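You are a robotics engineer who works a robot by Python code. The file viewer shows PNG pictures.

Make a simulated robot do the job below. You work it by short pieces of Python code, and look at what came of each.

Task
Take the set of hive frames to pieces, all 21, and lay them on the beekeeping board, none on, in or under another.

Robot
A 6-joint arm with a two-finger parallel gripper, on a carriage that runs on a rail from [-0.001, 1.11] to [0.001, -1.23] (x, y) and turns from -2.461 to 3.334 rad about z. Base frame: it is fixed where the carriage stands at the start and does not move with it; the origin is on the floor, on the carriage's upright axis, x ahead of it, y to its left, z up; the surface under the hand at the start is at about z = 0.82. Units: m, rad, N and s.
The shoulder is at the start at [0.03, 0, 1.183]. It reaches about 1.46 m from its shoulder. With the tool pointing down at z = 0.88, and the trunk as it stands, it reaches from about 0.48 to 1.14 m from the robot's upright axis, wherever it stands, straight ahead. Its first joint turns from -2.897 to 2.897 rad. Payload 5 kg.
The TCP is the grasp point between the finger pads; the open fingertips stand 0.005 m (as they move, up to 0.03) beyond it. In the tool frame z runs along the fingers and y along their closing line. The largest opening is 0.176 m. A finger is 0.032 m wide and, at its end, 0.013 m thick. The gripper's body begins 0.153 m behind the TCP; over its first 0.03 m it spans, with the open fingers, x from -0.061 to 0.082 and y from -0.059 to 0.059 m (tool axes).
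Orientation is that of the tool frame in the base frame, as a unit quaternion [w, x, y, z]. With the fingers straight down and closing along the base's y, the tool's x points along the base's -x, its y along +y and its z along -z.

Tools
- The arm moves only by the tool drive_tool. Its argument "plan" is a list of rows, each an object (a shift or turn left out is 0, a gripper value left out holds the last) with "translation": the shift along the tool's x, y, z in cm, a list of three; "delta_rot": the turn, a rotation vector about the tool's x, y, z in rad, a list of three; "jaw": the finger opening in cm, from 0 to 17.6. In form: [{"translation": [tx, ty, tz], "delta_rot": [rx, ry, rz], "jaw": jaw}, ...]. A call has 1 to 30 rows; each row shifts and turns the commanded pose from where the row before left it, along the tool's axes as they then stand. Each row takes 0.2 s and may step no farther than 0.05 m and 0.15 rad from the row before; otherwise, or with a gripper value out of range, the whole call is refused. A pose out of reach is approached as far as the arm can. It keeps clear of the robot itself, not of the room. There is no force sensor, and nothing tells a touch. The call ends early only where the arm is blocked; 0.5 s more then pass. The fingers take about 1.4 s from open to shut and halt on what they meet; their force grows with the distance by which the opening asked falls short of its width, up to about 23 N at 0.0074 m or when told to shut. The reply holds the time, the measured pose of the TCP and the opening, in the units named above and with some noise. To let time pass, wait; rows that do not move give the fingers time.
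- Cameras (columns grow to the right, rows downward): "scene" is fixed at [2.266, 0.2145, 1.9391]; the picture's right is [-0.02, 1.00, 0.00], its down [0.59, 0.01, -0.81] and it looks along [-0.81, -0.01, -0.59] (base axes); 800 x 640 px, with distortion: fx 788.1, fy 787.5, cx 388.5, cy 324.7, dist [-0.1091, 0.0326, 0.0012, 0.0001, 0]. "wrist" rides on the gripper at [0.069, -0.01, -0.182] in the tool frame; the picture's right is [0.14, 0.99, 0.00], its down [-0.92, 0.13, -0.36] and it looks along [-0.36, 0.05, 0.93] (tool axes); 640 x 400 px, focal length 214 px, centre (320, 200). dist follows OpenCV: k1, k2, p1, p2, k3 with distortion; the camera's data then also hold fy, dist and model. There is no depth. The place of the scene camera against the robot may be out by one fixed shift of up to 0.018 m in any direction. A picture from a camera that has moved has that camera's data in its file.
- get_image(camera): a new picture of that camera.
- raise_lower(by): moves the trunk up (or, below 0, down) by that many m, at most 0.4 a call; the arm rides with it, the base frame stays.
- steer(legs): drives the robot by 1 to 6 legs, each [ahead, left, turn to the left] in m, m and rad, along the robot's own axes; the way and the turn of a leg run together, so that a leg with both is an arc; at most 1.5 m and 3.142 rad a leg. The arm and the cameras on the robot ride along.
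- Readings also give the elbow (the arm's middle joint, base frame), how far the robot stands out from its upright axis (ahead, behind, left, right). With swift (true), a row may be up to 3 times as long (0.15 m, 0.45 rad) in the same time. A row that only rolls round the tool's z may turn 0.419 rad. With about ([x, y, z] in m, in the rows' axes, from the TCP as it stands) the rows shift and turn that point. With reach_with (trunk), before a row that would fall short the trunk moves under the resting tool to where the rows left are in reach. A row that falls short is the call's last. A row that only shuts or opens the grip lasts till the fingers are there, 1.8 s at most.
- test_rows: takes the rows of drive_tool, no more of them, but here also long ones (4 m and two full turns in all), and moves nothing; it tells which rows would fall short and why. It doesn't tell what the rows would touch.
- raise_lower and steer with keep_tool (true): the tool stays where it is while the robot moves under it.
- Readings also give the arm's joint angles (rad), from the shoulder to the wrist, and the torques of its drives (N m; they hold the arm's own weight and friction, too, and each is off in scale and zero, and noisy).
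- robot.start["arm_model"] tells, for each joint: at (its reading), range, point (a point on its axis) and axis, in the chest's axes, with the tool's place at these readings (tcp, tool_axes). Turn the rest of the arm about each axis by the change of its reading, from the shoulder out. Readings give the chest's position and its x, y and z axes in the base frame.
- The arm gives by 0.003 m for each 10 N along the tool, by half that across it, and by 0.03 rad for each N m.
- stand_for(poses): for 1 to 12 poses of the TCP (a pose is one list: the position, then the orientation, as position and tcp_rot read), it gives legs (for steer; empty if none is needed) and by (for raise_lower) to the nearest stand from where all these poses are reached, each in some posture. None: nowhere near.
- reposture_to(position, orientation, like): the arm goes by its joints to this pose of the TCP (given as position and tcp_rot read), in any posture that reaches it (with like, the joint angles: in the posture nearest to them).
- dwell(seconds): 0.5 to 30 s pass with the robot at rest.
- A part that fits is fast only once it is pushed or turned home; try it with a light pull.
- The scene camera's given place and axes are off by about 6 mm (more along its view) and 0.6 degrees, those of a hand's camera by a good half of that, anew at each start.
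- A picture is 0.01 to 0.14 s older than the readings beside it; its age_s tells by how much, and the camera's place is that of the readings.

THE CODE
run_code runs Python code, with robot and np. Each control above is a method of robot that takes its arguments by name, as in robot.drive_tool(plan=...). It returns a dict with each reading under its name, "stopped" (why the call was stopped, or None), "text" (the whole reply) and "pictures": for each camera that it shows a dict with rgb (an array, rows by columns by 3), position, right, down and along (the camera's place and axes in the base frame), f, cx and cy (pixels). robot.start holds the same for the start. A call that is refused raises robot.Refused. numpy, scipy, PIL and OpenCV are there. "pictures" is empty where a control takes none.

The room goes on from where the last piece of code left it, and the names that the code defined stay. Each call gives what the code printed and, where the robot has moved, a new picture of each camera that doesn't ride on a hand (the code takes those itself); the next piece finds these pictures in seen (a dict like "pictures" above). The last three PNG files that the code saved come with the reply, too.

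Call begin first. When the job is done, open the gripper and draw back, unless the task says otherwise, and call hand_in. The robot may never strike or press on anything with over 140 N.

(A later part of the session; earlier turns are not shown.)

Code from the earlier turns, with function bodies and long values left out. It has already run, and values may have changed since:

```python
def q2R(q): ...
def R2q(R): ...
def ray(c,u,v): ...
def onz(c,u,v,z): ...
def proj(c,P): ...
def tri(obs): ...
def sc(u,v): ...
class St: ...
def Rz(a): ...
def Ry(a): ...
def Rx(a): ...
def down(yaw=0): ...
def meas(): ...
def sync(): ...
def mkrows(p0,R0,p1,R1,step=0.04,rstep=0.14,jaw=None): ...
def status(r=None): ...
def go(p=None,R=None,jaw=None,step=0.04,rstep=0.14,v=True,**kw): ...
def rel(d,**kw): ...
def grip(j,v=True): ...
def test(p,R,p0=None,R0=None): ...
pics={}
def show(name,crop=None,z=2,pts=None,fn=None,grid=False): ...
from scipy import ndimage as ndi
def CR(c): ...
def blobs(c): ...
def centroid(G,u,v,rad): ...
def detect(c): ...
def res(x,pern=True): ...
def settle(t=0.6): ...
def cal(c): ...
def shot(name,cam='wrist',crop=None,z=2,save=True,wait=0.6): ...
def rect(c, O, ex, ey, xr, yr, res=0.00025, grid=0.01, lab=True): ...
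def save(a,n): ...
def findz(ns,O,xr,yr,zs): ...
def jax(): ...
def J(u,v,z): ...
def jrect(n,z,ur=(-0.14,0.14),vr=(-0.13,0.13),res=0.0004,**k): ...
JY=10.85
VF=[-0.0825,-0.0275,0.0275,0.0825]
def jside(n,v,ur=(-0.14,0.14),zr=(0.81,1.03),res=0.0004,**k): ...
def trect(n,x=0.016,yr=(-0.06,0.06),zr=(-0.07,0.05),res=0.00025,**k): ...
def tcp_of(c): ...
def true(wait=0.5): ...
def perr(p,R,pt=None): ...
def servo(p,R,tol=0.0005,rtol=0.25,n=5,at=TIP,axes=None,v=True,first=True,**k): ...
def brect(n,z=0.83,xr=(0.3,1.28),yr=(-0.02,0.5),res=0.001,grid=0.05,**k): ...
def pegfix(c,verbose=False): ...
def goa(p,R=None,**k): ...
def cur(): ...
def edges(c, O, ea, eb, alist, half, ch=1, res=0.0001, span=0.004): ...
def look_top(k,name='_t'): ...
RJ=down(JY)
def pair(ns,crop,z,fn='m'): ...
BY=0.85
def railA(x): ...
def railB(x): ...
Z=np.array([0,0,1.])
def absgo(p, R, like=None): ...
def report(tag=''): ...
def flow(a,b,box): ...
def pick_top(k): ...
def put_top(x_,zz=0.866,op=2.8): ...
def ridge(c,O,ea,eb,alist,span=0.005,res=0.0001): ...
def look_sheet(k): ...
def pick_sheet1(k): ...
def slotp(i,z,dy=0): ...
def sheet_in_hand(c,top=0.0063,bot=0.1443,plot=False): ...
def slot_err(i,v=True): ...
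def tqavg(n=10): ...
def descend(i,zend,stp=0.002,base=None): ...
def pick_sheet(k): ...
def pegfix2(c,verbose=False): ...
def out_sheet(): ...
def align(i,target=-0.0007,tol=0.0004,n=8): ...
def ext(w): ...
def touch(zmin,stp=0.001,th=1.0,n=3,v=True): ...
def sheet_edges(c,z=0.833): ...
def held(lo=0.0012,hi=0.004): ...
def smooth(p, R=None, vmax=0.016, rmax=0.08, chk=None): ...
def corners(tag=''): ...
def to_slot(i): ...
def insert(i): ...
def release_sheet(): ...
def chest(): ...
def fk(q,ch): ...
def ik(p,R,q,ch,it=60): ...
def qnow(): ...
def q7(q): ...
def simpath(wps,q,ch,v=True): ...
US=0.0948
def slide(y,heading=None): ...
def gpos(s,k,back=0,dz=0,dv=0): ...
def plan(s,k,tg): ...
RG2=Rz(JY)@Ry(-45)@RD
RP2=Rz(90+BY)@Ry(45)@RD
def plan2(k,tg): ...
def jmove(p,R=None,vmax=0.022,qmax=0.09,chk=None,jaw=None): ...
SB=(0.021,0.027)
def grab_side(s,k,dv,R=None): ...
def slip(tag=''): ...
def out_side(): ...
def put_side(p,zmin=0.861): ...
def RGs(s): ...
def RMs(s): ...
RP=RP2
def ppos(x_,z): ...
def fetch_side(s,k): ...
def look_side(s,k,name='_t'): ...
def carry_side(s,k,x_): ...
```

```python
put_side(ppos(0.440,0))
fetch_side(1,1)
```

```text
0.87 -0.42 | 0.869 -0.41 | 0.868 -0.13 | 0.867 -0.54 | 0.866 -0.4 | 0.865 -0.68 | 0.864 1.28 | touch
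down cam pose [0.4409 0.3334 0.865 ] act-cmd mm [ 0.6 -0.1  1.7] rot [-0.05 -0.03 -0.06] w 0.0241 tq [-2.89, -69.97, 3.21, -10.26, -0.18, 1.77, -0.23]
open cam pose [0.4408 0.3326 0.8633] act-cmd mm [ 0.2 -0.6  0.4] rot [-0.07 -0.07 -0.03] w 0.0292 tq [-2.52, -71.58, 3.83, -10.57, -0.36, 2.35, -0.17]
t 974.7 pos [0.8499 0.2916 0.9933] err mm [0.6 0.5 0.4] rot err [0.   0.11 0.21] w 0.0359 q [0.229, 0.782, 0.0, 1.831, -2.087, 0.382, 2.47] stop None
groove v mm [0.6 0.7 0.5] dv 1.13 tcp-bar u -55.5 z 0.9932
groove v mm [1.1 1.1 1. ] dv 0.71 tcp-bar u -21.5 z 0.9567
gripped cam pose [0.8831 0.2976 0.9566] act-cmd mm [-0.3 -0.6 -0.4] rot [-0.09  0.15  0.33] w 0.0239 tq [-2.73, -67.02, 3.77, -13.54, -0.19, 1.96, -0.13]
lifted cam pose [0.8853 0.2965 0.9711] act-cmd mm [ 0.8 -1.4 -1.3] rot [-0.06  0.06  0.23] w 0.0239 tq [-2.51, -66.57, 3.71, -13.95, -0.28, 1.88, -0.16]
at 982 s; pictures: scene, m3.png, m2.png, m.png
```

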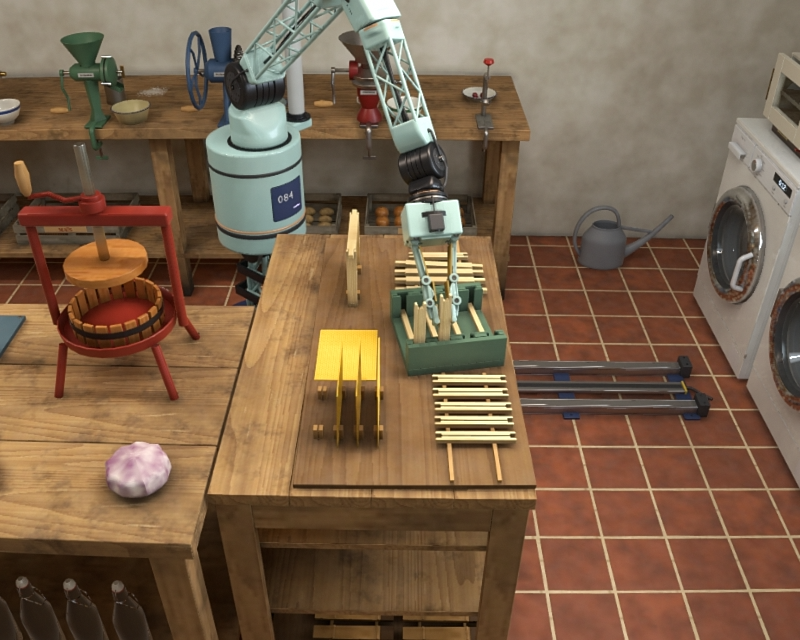

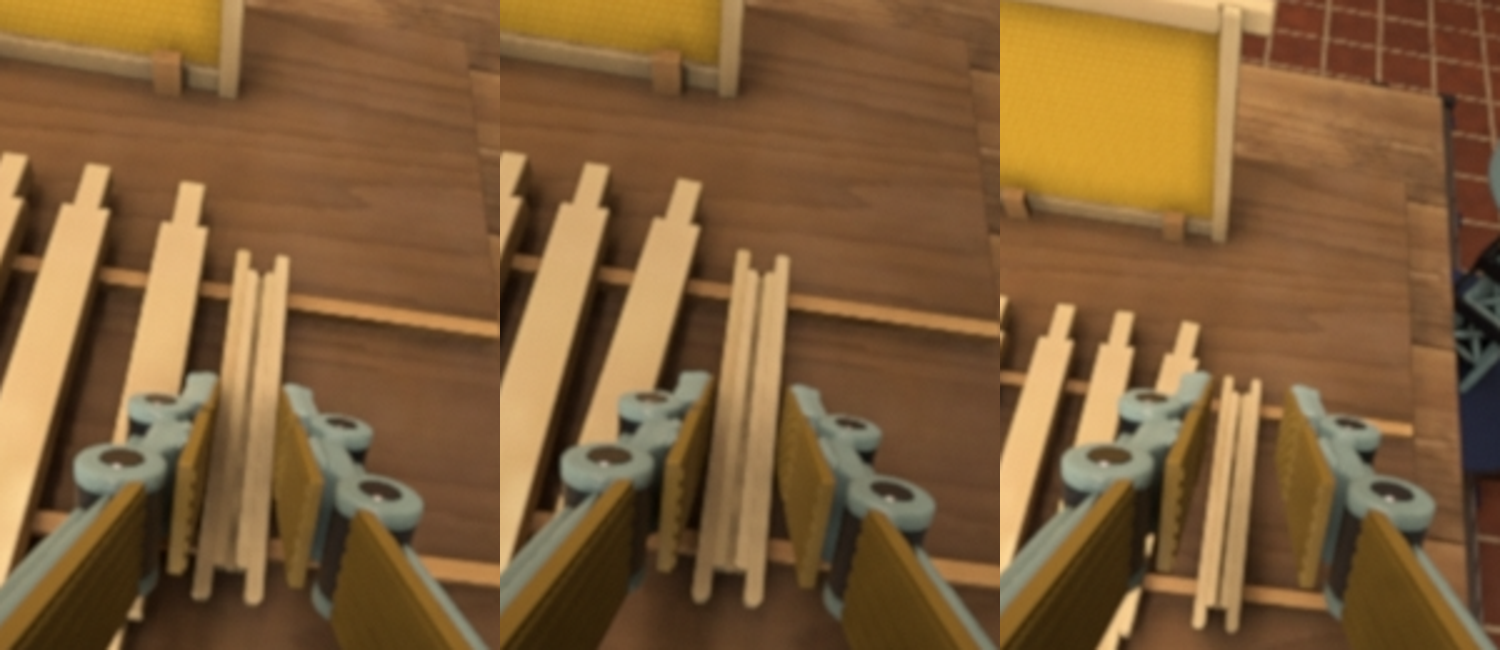

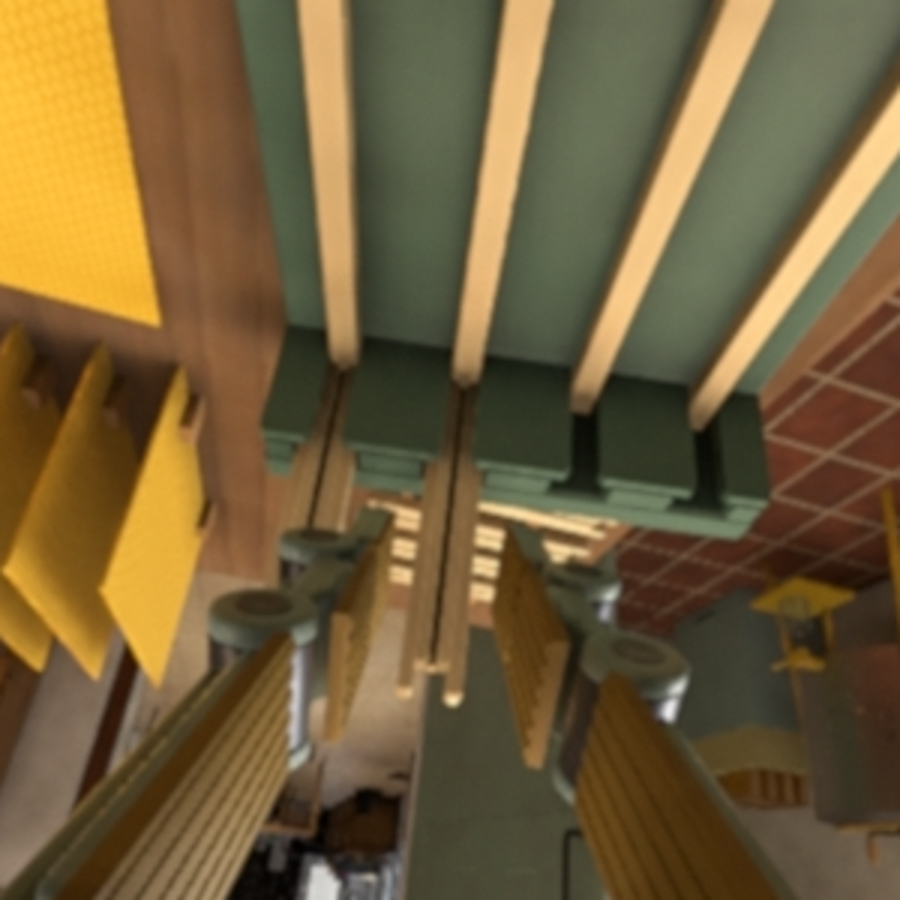

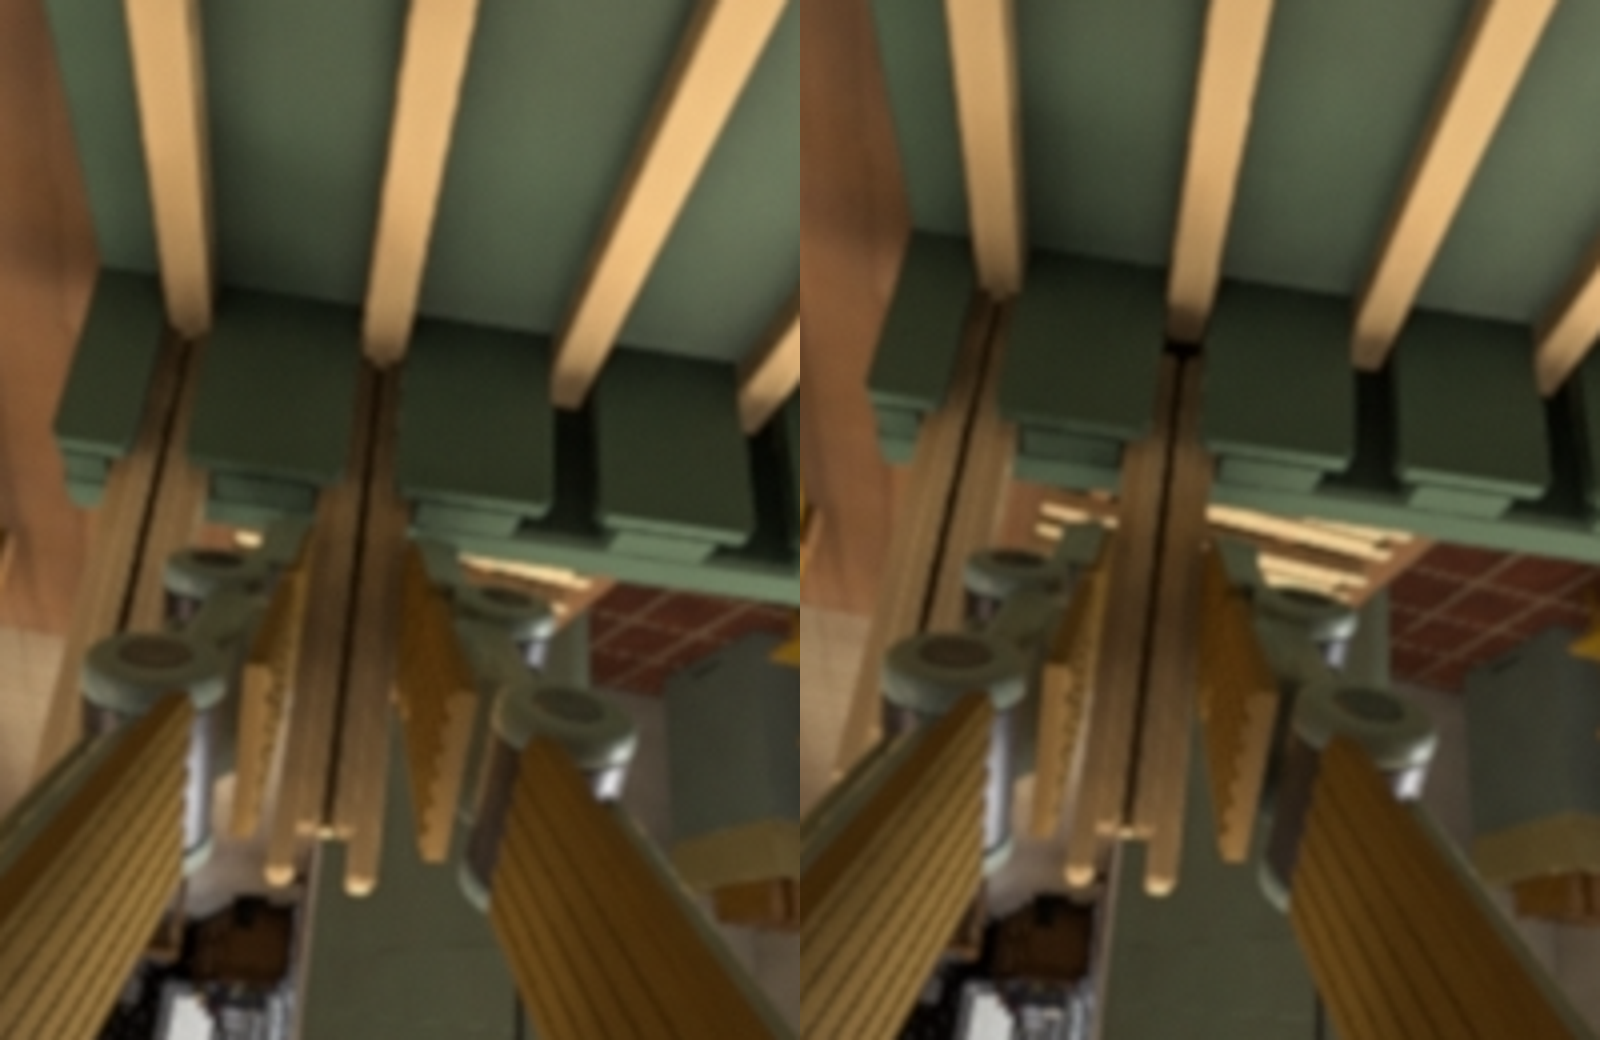

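```python
def put_side(p,zmin=0.861):
    smooth([p[0],p[1],0.871],vmax=0.006,chk=SB)
    touch(zmin,stp=0.001,th=1.1,n=3); pics['t2']=report('down')
    rel([0,0,0.0006],v=False)
    grip(2.8,v=False); pics['t3']=report('open')
    smooth(cur()+[0,0,0.035],vmax=0.006)
    smooth(cur()+[0,0,0.08]); pics['t4']=shot('t4',save=False)
    pair(['t2','t3','t4'],(220,20,420,280),2.5,'m3')
carry_side(1,1,0.394); put_side(ppos(0.394,0))
jmove([cur()[0],cur()[1],1.04])
jmove([0.5,0.30,1.04],down(0),jaw=14)
shot('v0',save=False)
save(brect('v0',z=0.848,xr=(0.30,0.66),yr=(0.15,0.47),res=0.0004,grid=0.02),'m')
```

```text
out w 0.0239
above cam pose [0.3954 0.3338 0.8859] act-cmd mm [0.8 1.2 1.4] rot [ 0.14  0.26 -0.19] w 0.0239 tq [-2.73, -69.75, 3.57, -10.01, -0.31, 2.34, -0.06]
0.87 -0.06 | 0.869 -0.15 | 0.868 -0.25 | 0.867 -0.13 | 0.866 -0.13 | 0.865 -0.08 | 0.864 -0.25 | 0.863 1.6 | touch
down cam pose [0.3944 0.3331 0.8652] act-cmd mm [0.4 0.3 3. ] rot [-0.15  0.29 -0.18] w 0.0239 tq [-2.63, -68.45, 3.32, -9.76, -0.01, 1.63, -0.17]
open cam pose [0.3944 0.3332 0.8653] act-cmd mm [0.4 0.4 2.5] rot [-0.1   0.28 -0.15] w 0.028 tq [-2.38, -70.13, 3.97, -9.65, -0.24, 2.33, -0.16]
at 1031 s; pictures: scene, m2.png, m3.png, m.png
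```

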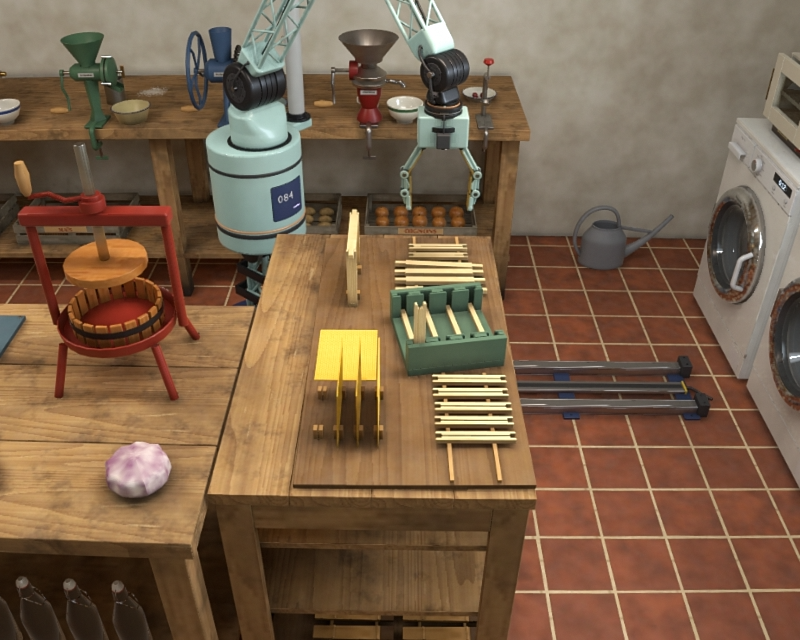

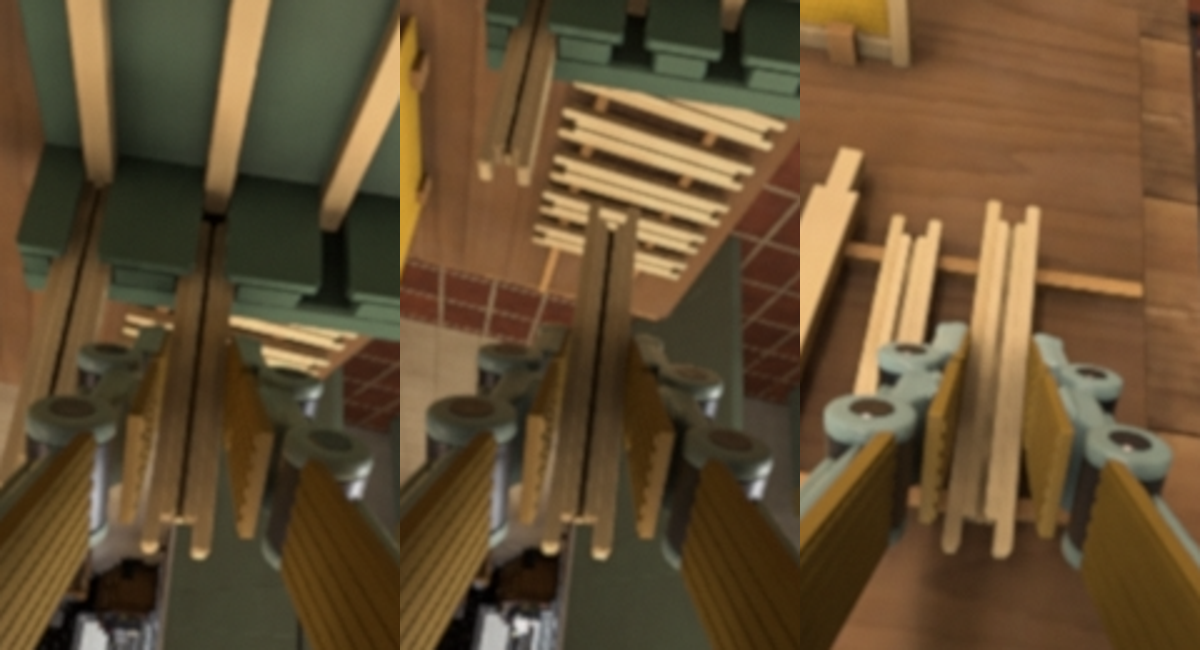

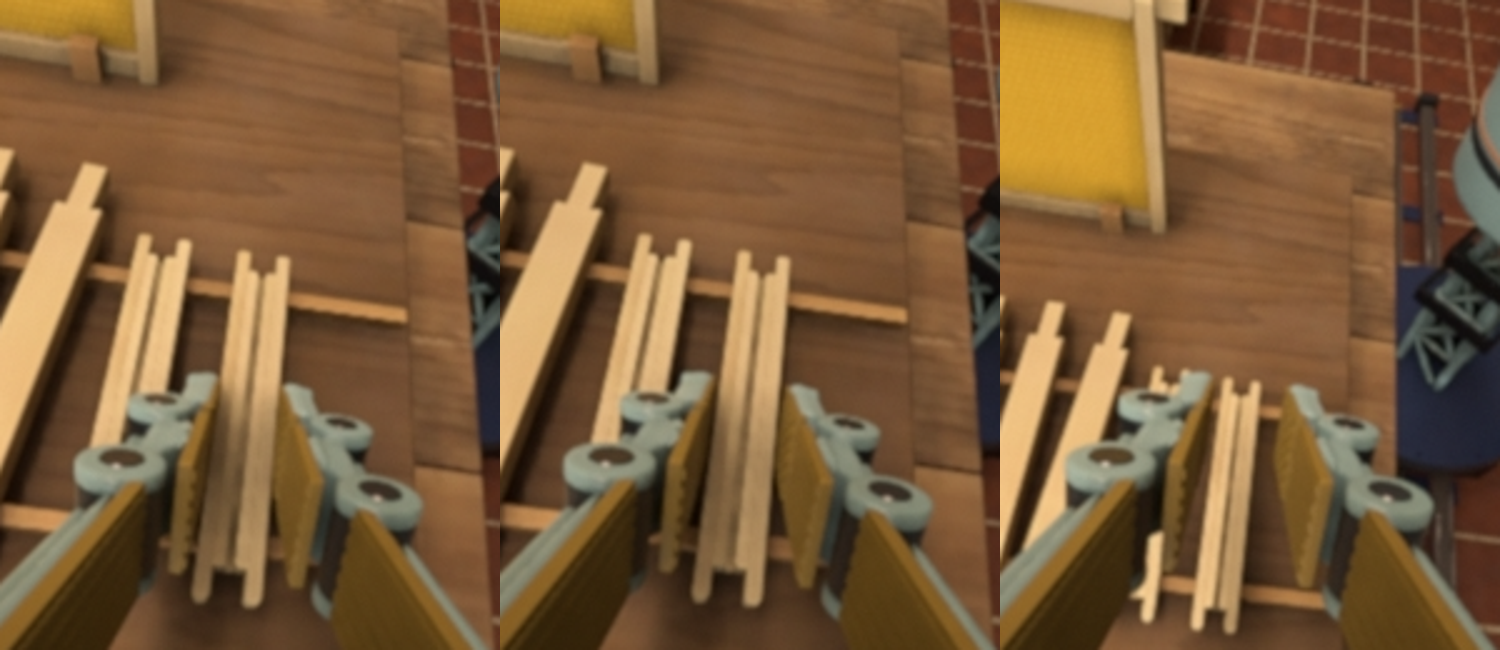

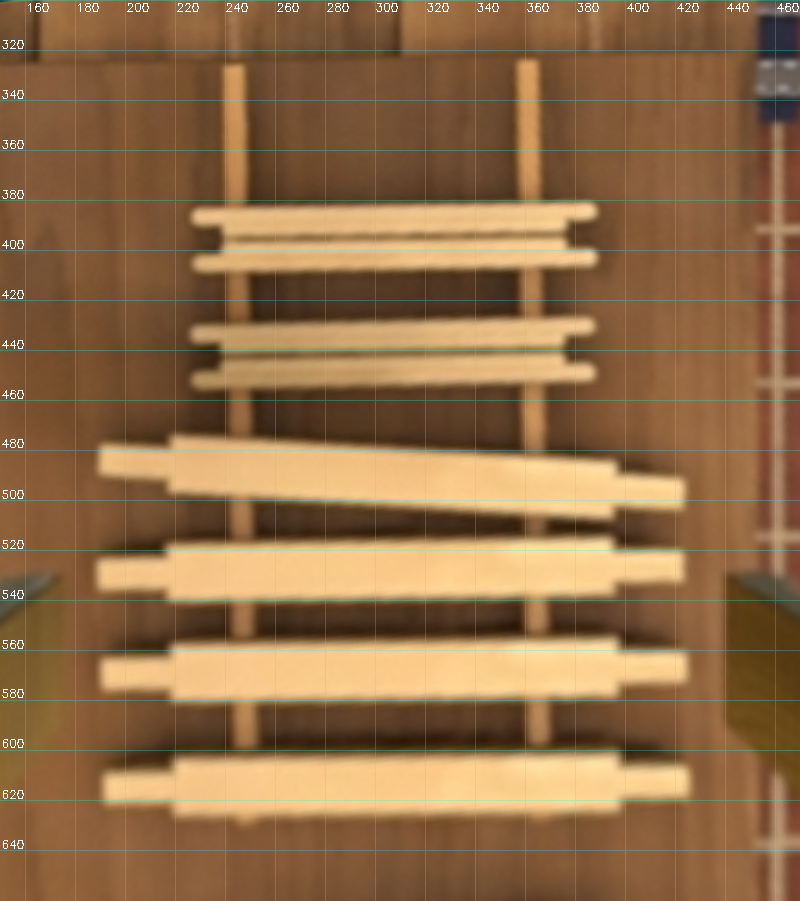

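```python
fetch_side(1,0)
```

```text
t 1044.8 pos [0.8589 0.2363 0.9952] err mm [-0.8 -0.8  2.3] rot err [ 0.01 -0.1  -0.05] w 0.036 q [0.291, 0.759, 0.0, 1.892, -2.257, 0.382, 2.597] stop None
groove v mm [-0.3 -0.4 -0.3] dv 1.65 tcp-bar u -56.2 z 0.9944
groove v mm [0.8 0.8 0.8] dv 0.56 tcp-bar u -20.2 z 0.9588
gripped cam pose [0.8947 0.2438 0.9588] act-cmd mm [ 0.4 -0.6  1.3] rot [-0.05 -0.02 -0.09] w 0.0241 tq [-2.48, -65.95, 3.66, -12.69, -0.18, 2.06, -0.12]
lifted cam pose [0.8939 0.2437 0.9727] act-cmd mm [-0.1 -0.8  0.5] rot [-0.04  0.   -0.07] w 0.0241 tq [-2.48, -65.22, 3.54, -12.97, 0.0, 2.08, -0.14]
at 1053 s; pictures: scene, m2.png, m.png
```

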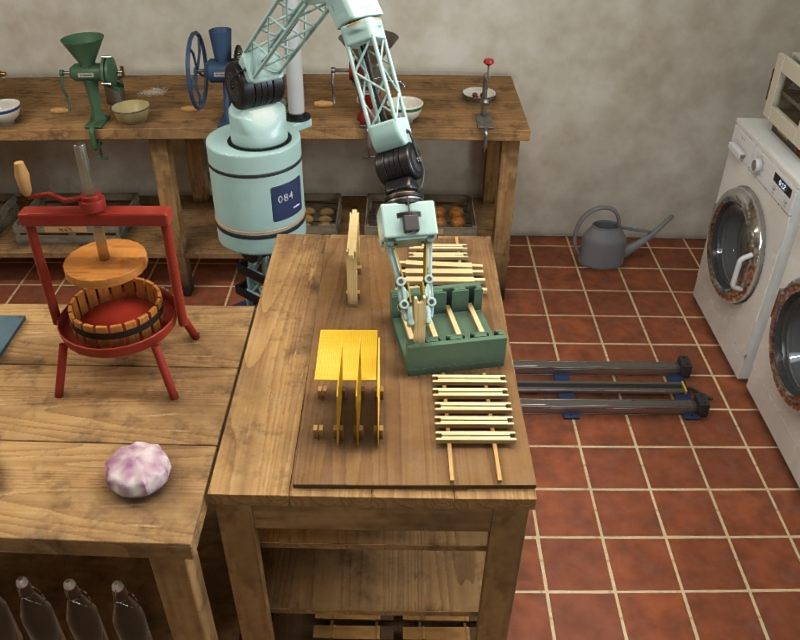

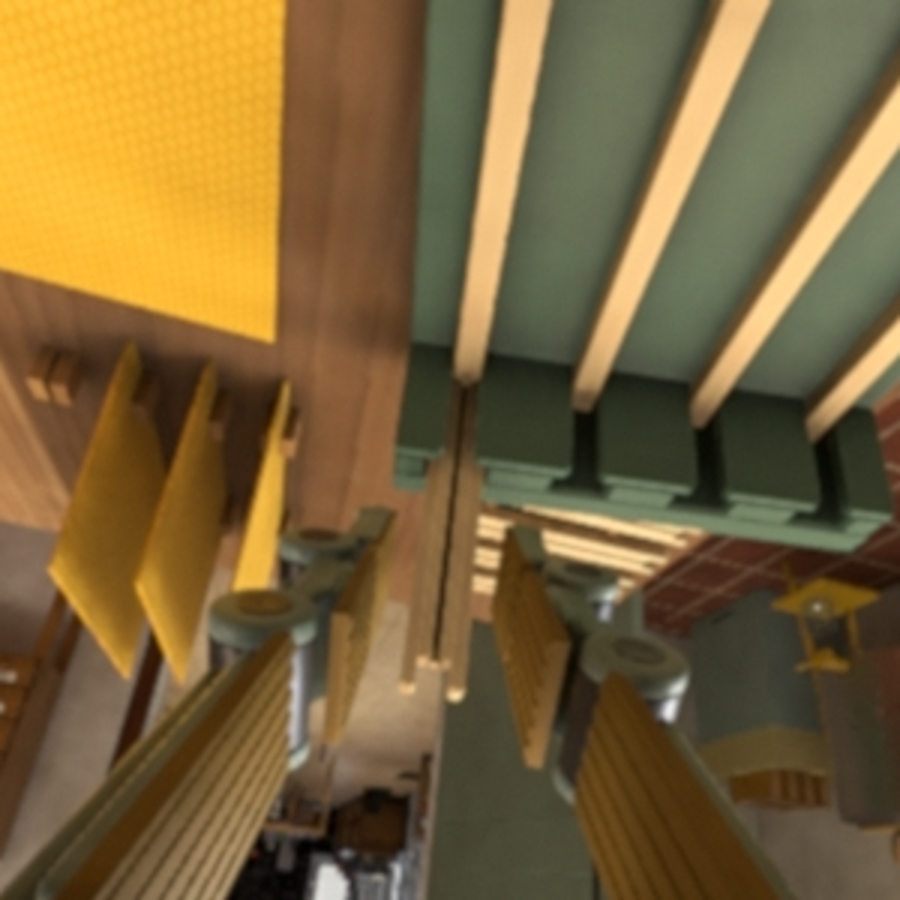

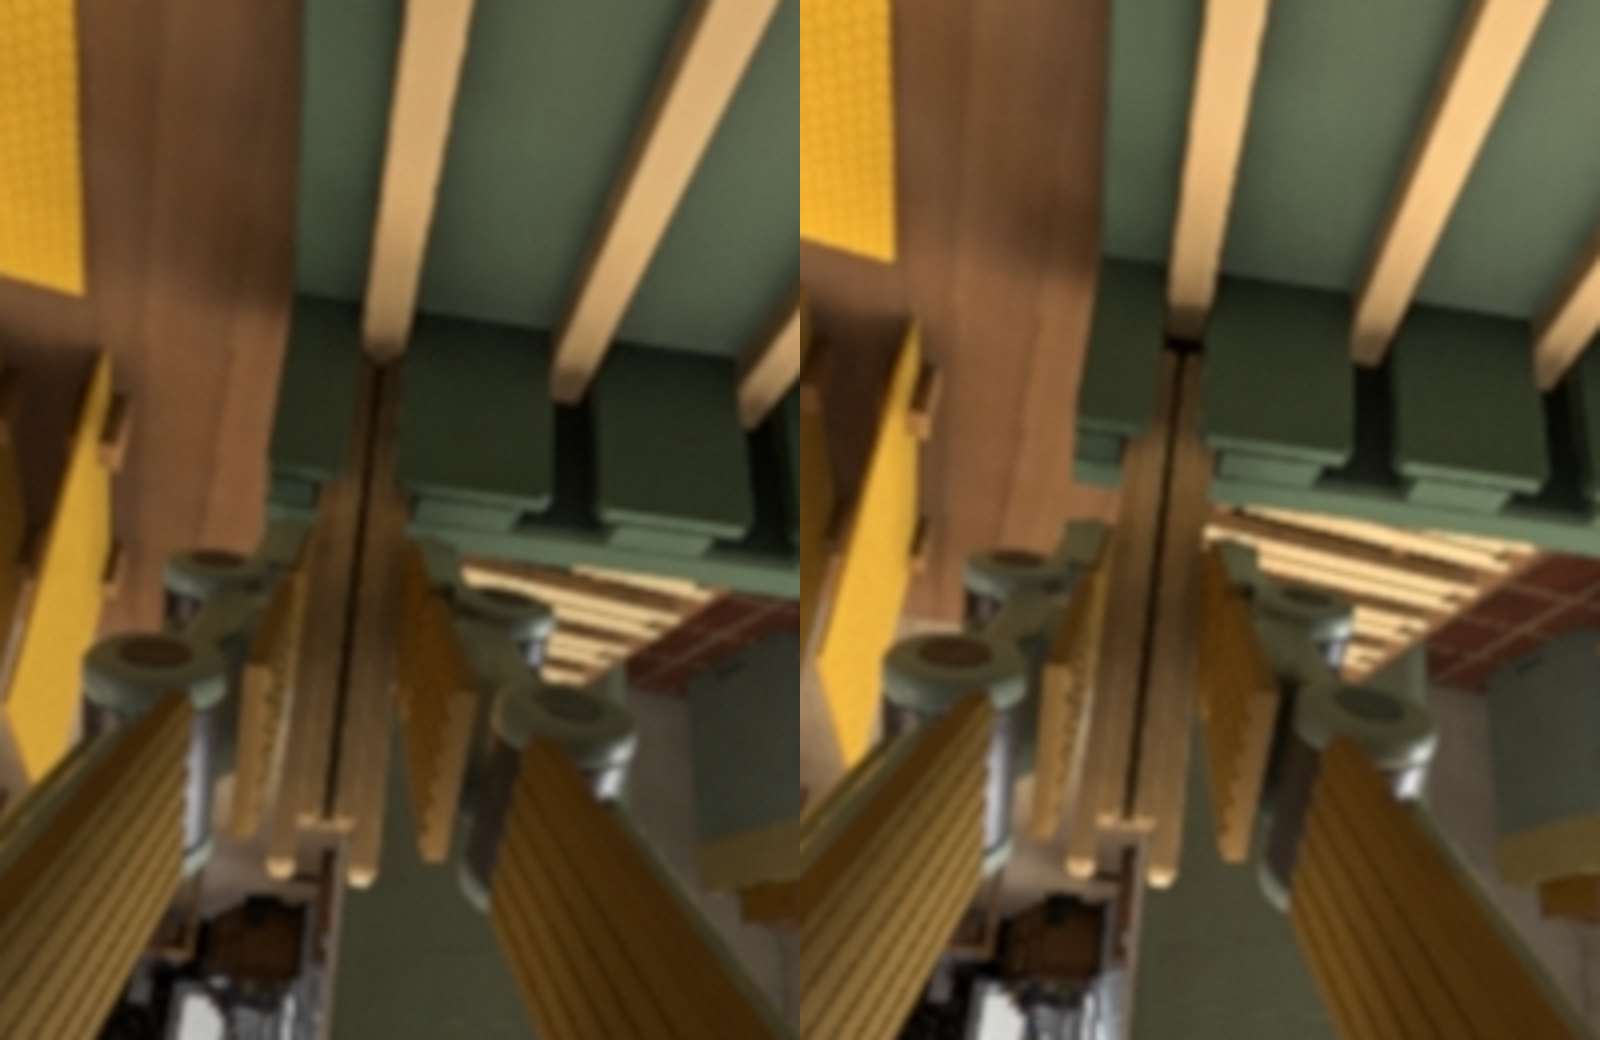

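```python
carry_side(1,0,0.348); put_side(ppos(0.348,0))
jmove([cur()[0],cur()[1],1.06])
jmove([0.46,0.20,1.06],down(0),jaw=14)
shot('v0',save=False)
save(brect('v0',z=0.831,xr=(0.29,0.72),yr=(-0.03,0.47),res=0.0005,grid=0.02),'m')
jmove(J(0.03,0,1.06),RJ)
jmove(J(0.03,0,0.96),RJ)
shot('j1',save=False)
save(jrect('j1',0.861,res=0.0003),'m2')
```

```text
out w 0.0241
above cam pose [0.3486 0.3324 0.8876] act-cmd mm [0.1 1.  3.1] rot [-0.03  0.17 -0.11] w 0.0241 tq [-2.14, -68.25, 3.38, -9.85, -0.17, 2.52, -0.13]
0.87 -0.12 | 0.869 -0.39 | 0.868 -0.22 | 0.867 -0.1 | 0.866 -0.36 | 0.865 -0.3 | 0.864 -0.46 | 0.863 0.21 | 0.862 1.92 | touch
down cam pose [0.3484 0.3328 0.8648] act-cmd mm [0.5 1.4 3.4] rot [ 0.    0.09 -0.21] w 0.0241 tq [-2.79, -67.08, 3.58, -8.81, 0.17, 1.5, -0.16]
open cam pose [0.3483 0.3327 0.8646] act-cmd mm [0.4 1.3 2.6] rot [-0.    0.09 -0.21] w 0.0278 tq [-2.09, -68.87, 3.52, -8.81, -0.18, 2.35, -0.16]
at 1112 s; pictures: scene, m3.png, m.png, m2.png
```

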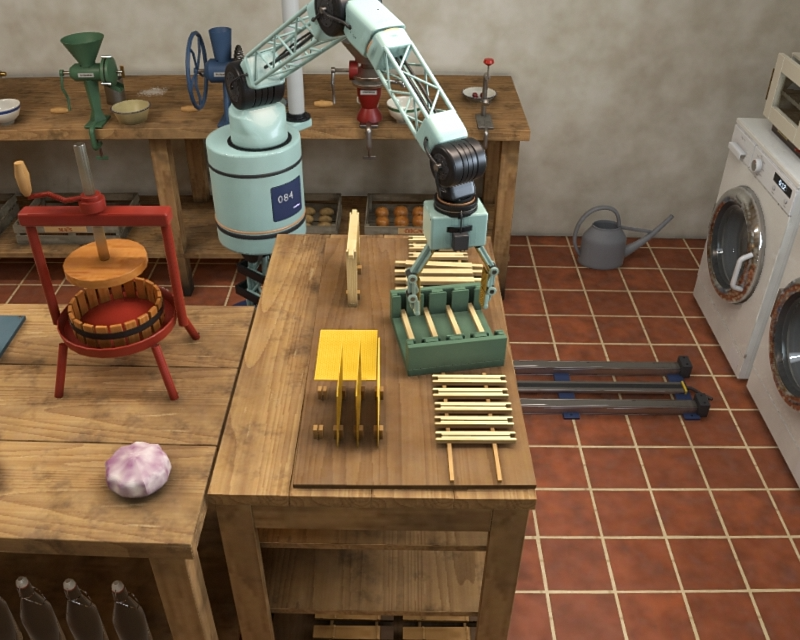

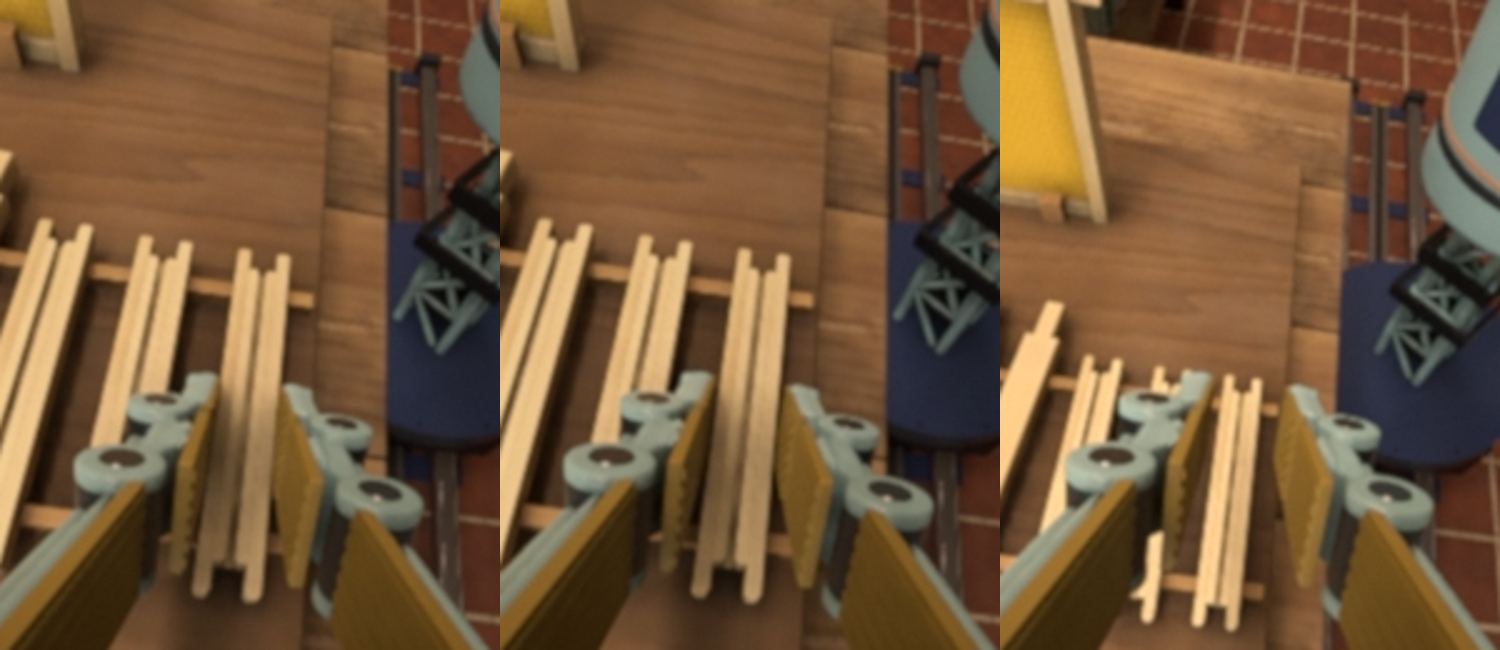

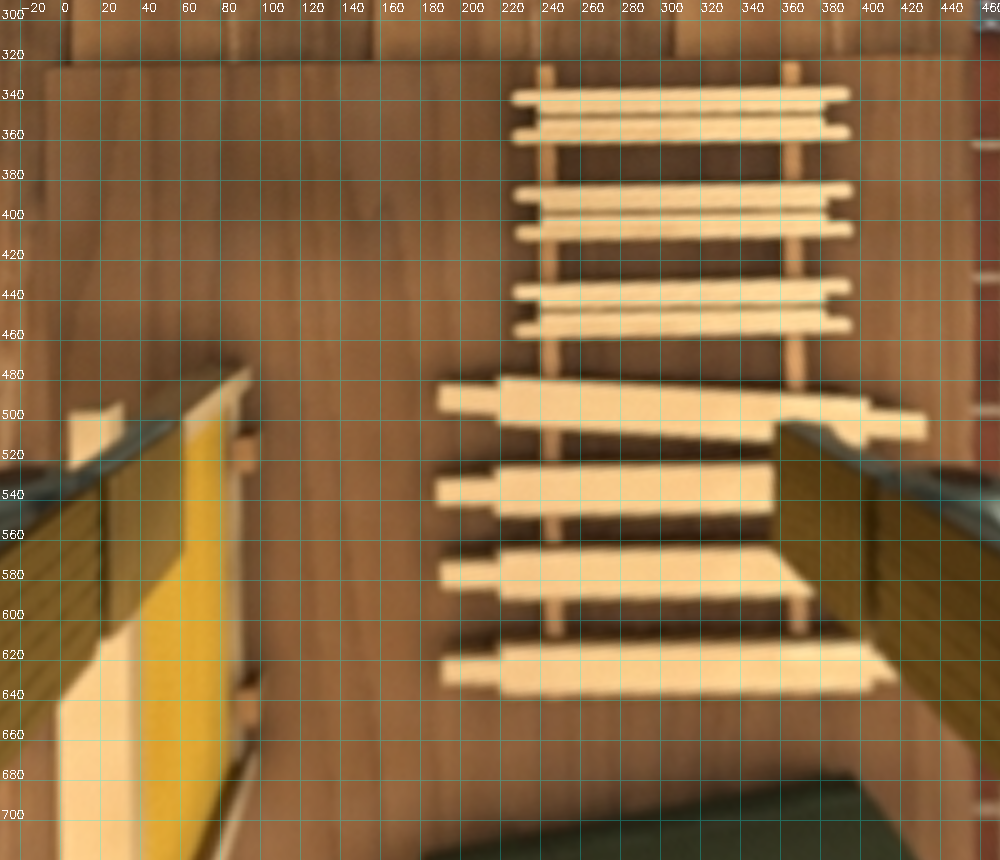

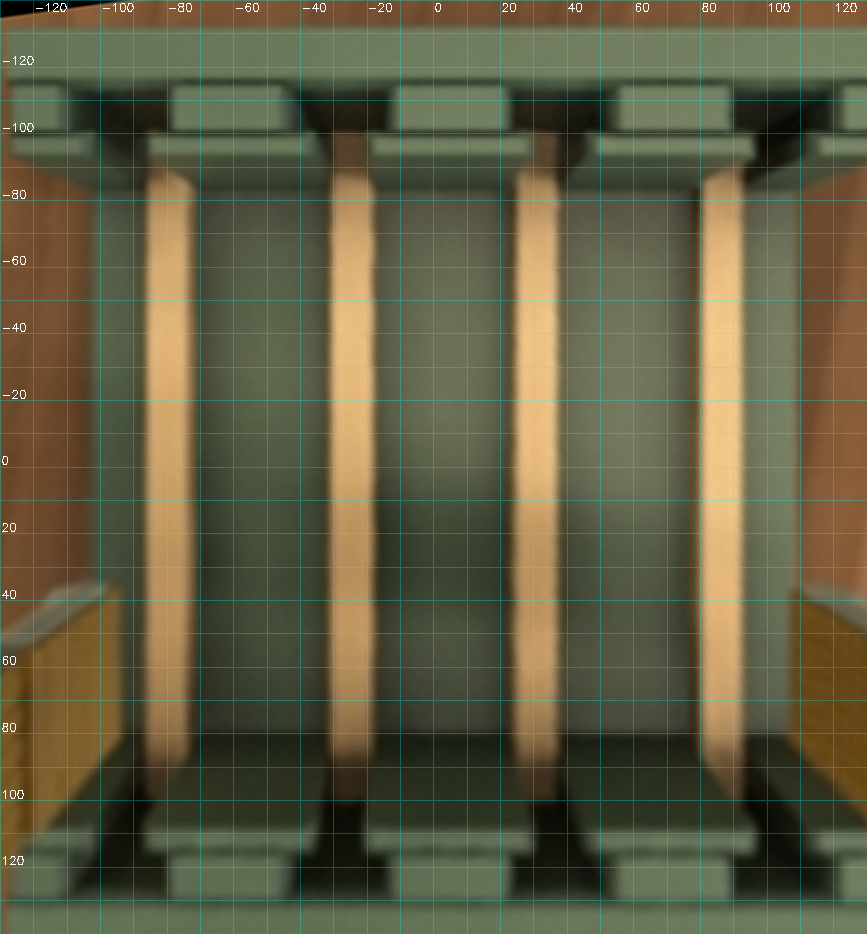

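```python
BB=(0.009,0.015); ZB=0.8805; VOFF=0.003; DY=0.0
def look_bot(k):
    c=shot('_t',save=False);eu,ev=jax();pa,Ra=tcp_of(c)
    e=edges(c,J(0,VF[k]+VOFF,0.862),eu,ev,[-0.07,-0.055,-0.04,0.05,0.065],0.006,span=0.005)
    sl,ic=np.polyfit(e[:,0],e[:,1],1); tip=pa+Ra@[0,0,0.025]
    dv=(J(0,VF[k]+VOFF+ic,0)-tip)@ev; dyaw=JY+np.degrees(sl)-np.degrees(np.arctan2(-Ra[1,0],-Ra[0,0]))
    print('bar v',np.round(e[:,1]*1000,2),'w',np.round(e[:,2]*1000,1),'dv',round(dv*1000,2),'dyaw',round(dyaw,2),'tip z',round(tip[2],4))
    return dv,dyaw
def pick_bot(k):
    eu,ev=jax()
    if cur()[2]<0.99: jmove([cur()[0],cur()[1],1.0])
    jmove(J(0,VF[k]+VOFF,max(0.98,min(cur()[2],1.06))),RJ,jaw=2.6)
    jmove(J(0,VF[k]+VOFF,0.91),RJ); 
    dv,dyaw=look_bot(k); assert abs(dv)<0.004 and abs(dyaw)<2
    R=down(JY+dyaw*0.8)
    smooth(J(0,VF[k]+VOFF+dv*0.7,ZB),R,vmax=0.006)
    dv,dyaw=look_bot(k)
    if abs(dv)>0.0007: rel(ev*dv*0.8,v=False); look_bot(k)
    grip(1.7,v=False);grip(0,v=False);pics['t0']=report('gripped');held(*BB)
    rel([0,0,0.02],step=0.003,v=False);pics['t1']=report('lifted');held(*BB)
    pair(['t0','t1'],(230,20,430,300),3.5)
pick_bot(0)
```

```text
bar v [-2.8  -2.8  -2.8  -2.9  -3.25] w [11.8 12.  12.2 12.4 12.5] dv -2.95 dyaw -0.17 tip z 0.8869
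bar v [-2.5  -2.6  -2.7  -2.65 -2.6 ] w [12.2 12.  12.4 12.7 12.4] dv -1.02 dyaw 0.4 tip z 0.8576
bar v [-2.55 -2.65 -2.75 -2.65 -2.6 ] w [12.1 12.1 12.3 12.7 12.4] dv -1.03 dyaw 0.43 tip z 0.8577
gripped cam pose [0.8205 0.2293 0.8832] act-cmd mm [-1.  -0.7  3.1] rot [ 0.3   0.   -0.33] w 0.012 tq [-2.48, -72.89, 3.41, -15.29, 0.46, 0.25, -0.13]
lifted cam pose [0.8215 0.2302 0.9031] act-cmd mm [-0.1  0.6  3.1] rot [ 0.36 -0.   -0.14] w 0.012 tq [-2.33, -72.28, 2.96, -15.8, 0.45, 0.3, -0.15]
at 1125 s; pictures: scene, m.png
```

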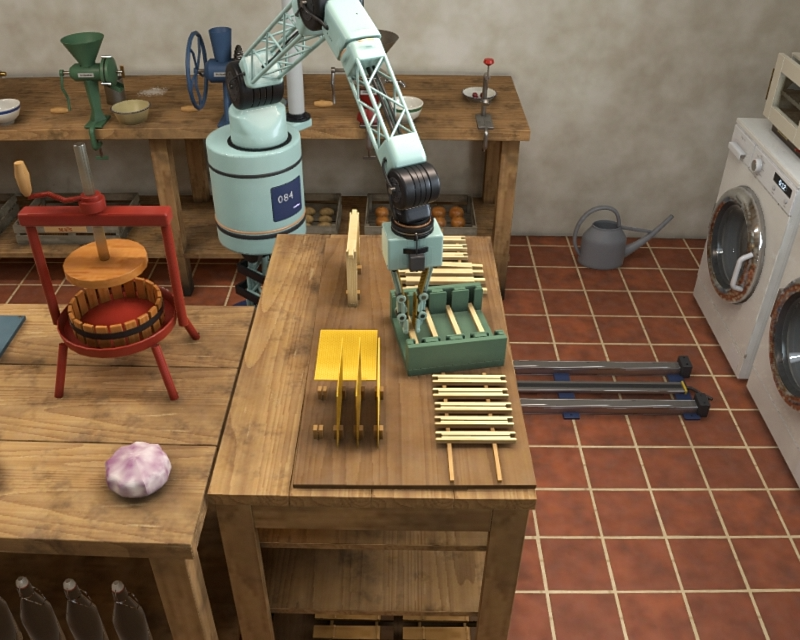

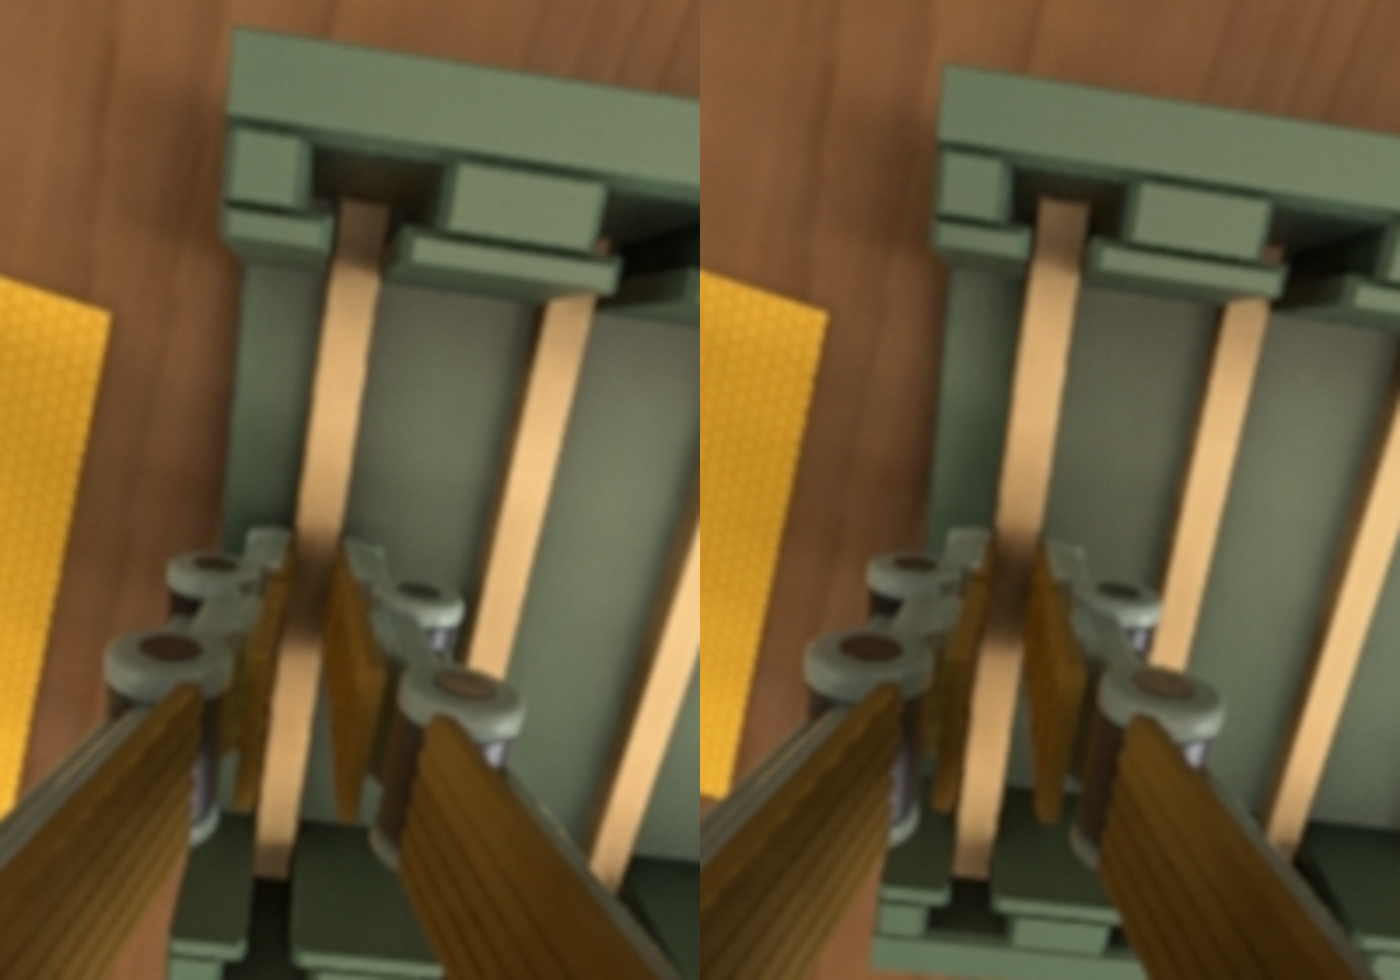

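```python
def out_bot():
    rel([0,0,0.05],step=0.005,v=False);held(*BB)
    smooth([cur()[0],cur()[1],1.07],chk=BB)
def put_bot(x_,y_,yaw,zmin=0.855):
    R=down(yaw)
    jmove([x_,y_,1.07],R,chk=BB)
    jmove([x_,y_,0.885],R,chk=BB); report('above')
    smooth([x_,y_,0.867],vmax=0.006,chk=BB)
    touch(zmin,stp=0.001,th=1.0,n=3); pics['t2']=report('down')
    rel([0,0,0.0006],v=False)
    grip(1.8,v=False); pics['t3']=report('open')
    smooth(cur()+[0,0,0.03],vmax=0.006)
    smooth(cur()+[0,0,0.08]); pics['t4']=shot('t4',save=False)
    smooth([x_,y_,1.06])
    pair(['t2','t3','t4'],(220,20,420,300),2.5,'m3')
out_bot()
print(test([0.385,0.105,1.07],down(90+BY)),test([0.35,0.105,0.86],down(90+BY)))
put_bot(0.387,0.106,90+BY)
```

```text
every row is in reach every row is in reach
above cam pose [0.385  0.1068 0.8874] act-cmd mm [-1.7  0.7  3.2] rot [ 0.14  0.05 -0.09] w 0.012 tq [-2.05, -47.2, 3.77, -1.58, 0.43, 0.27, -0.19]
0.866 -0.08 | 0.865 -0.01 | 0.864 0.02 | 0.863 -0.15 | 0.862 0.99 | 0.861 1.07 | touch
down cam pose [0.3881 0.1076 0.8647] act-cmd mm [0.4 1.9 4.2] rot [ 0.19 -0.05  0.04] w 0.012 tq [-3.31, -47.07, 3.62, -0.93, 0.35, 0.05, -0.11]
open cam pose [0.388  0.1076 0.8648] act-cmd mm [0.3 1.8 3.6] rot [ 0.23 -0.07  0.06] w 0.0178 tq [-2.48, -48.08, 3.47, -0.61, 0.31, 0.26, -0.14]
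at 1159 s; pictures: scene, m3.png
```

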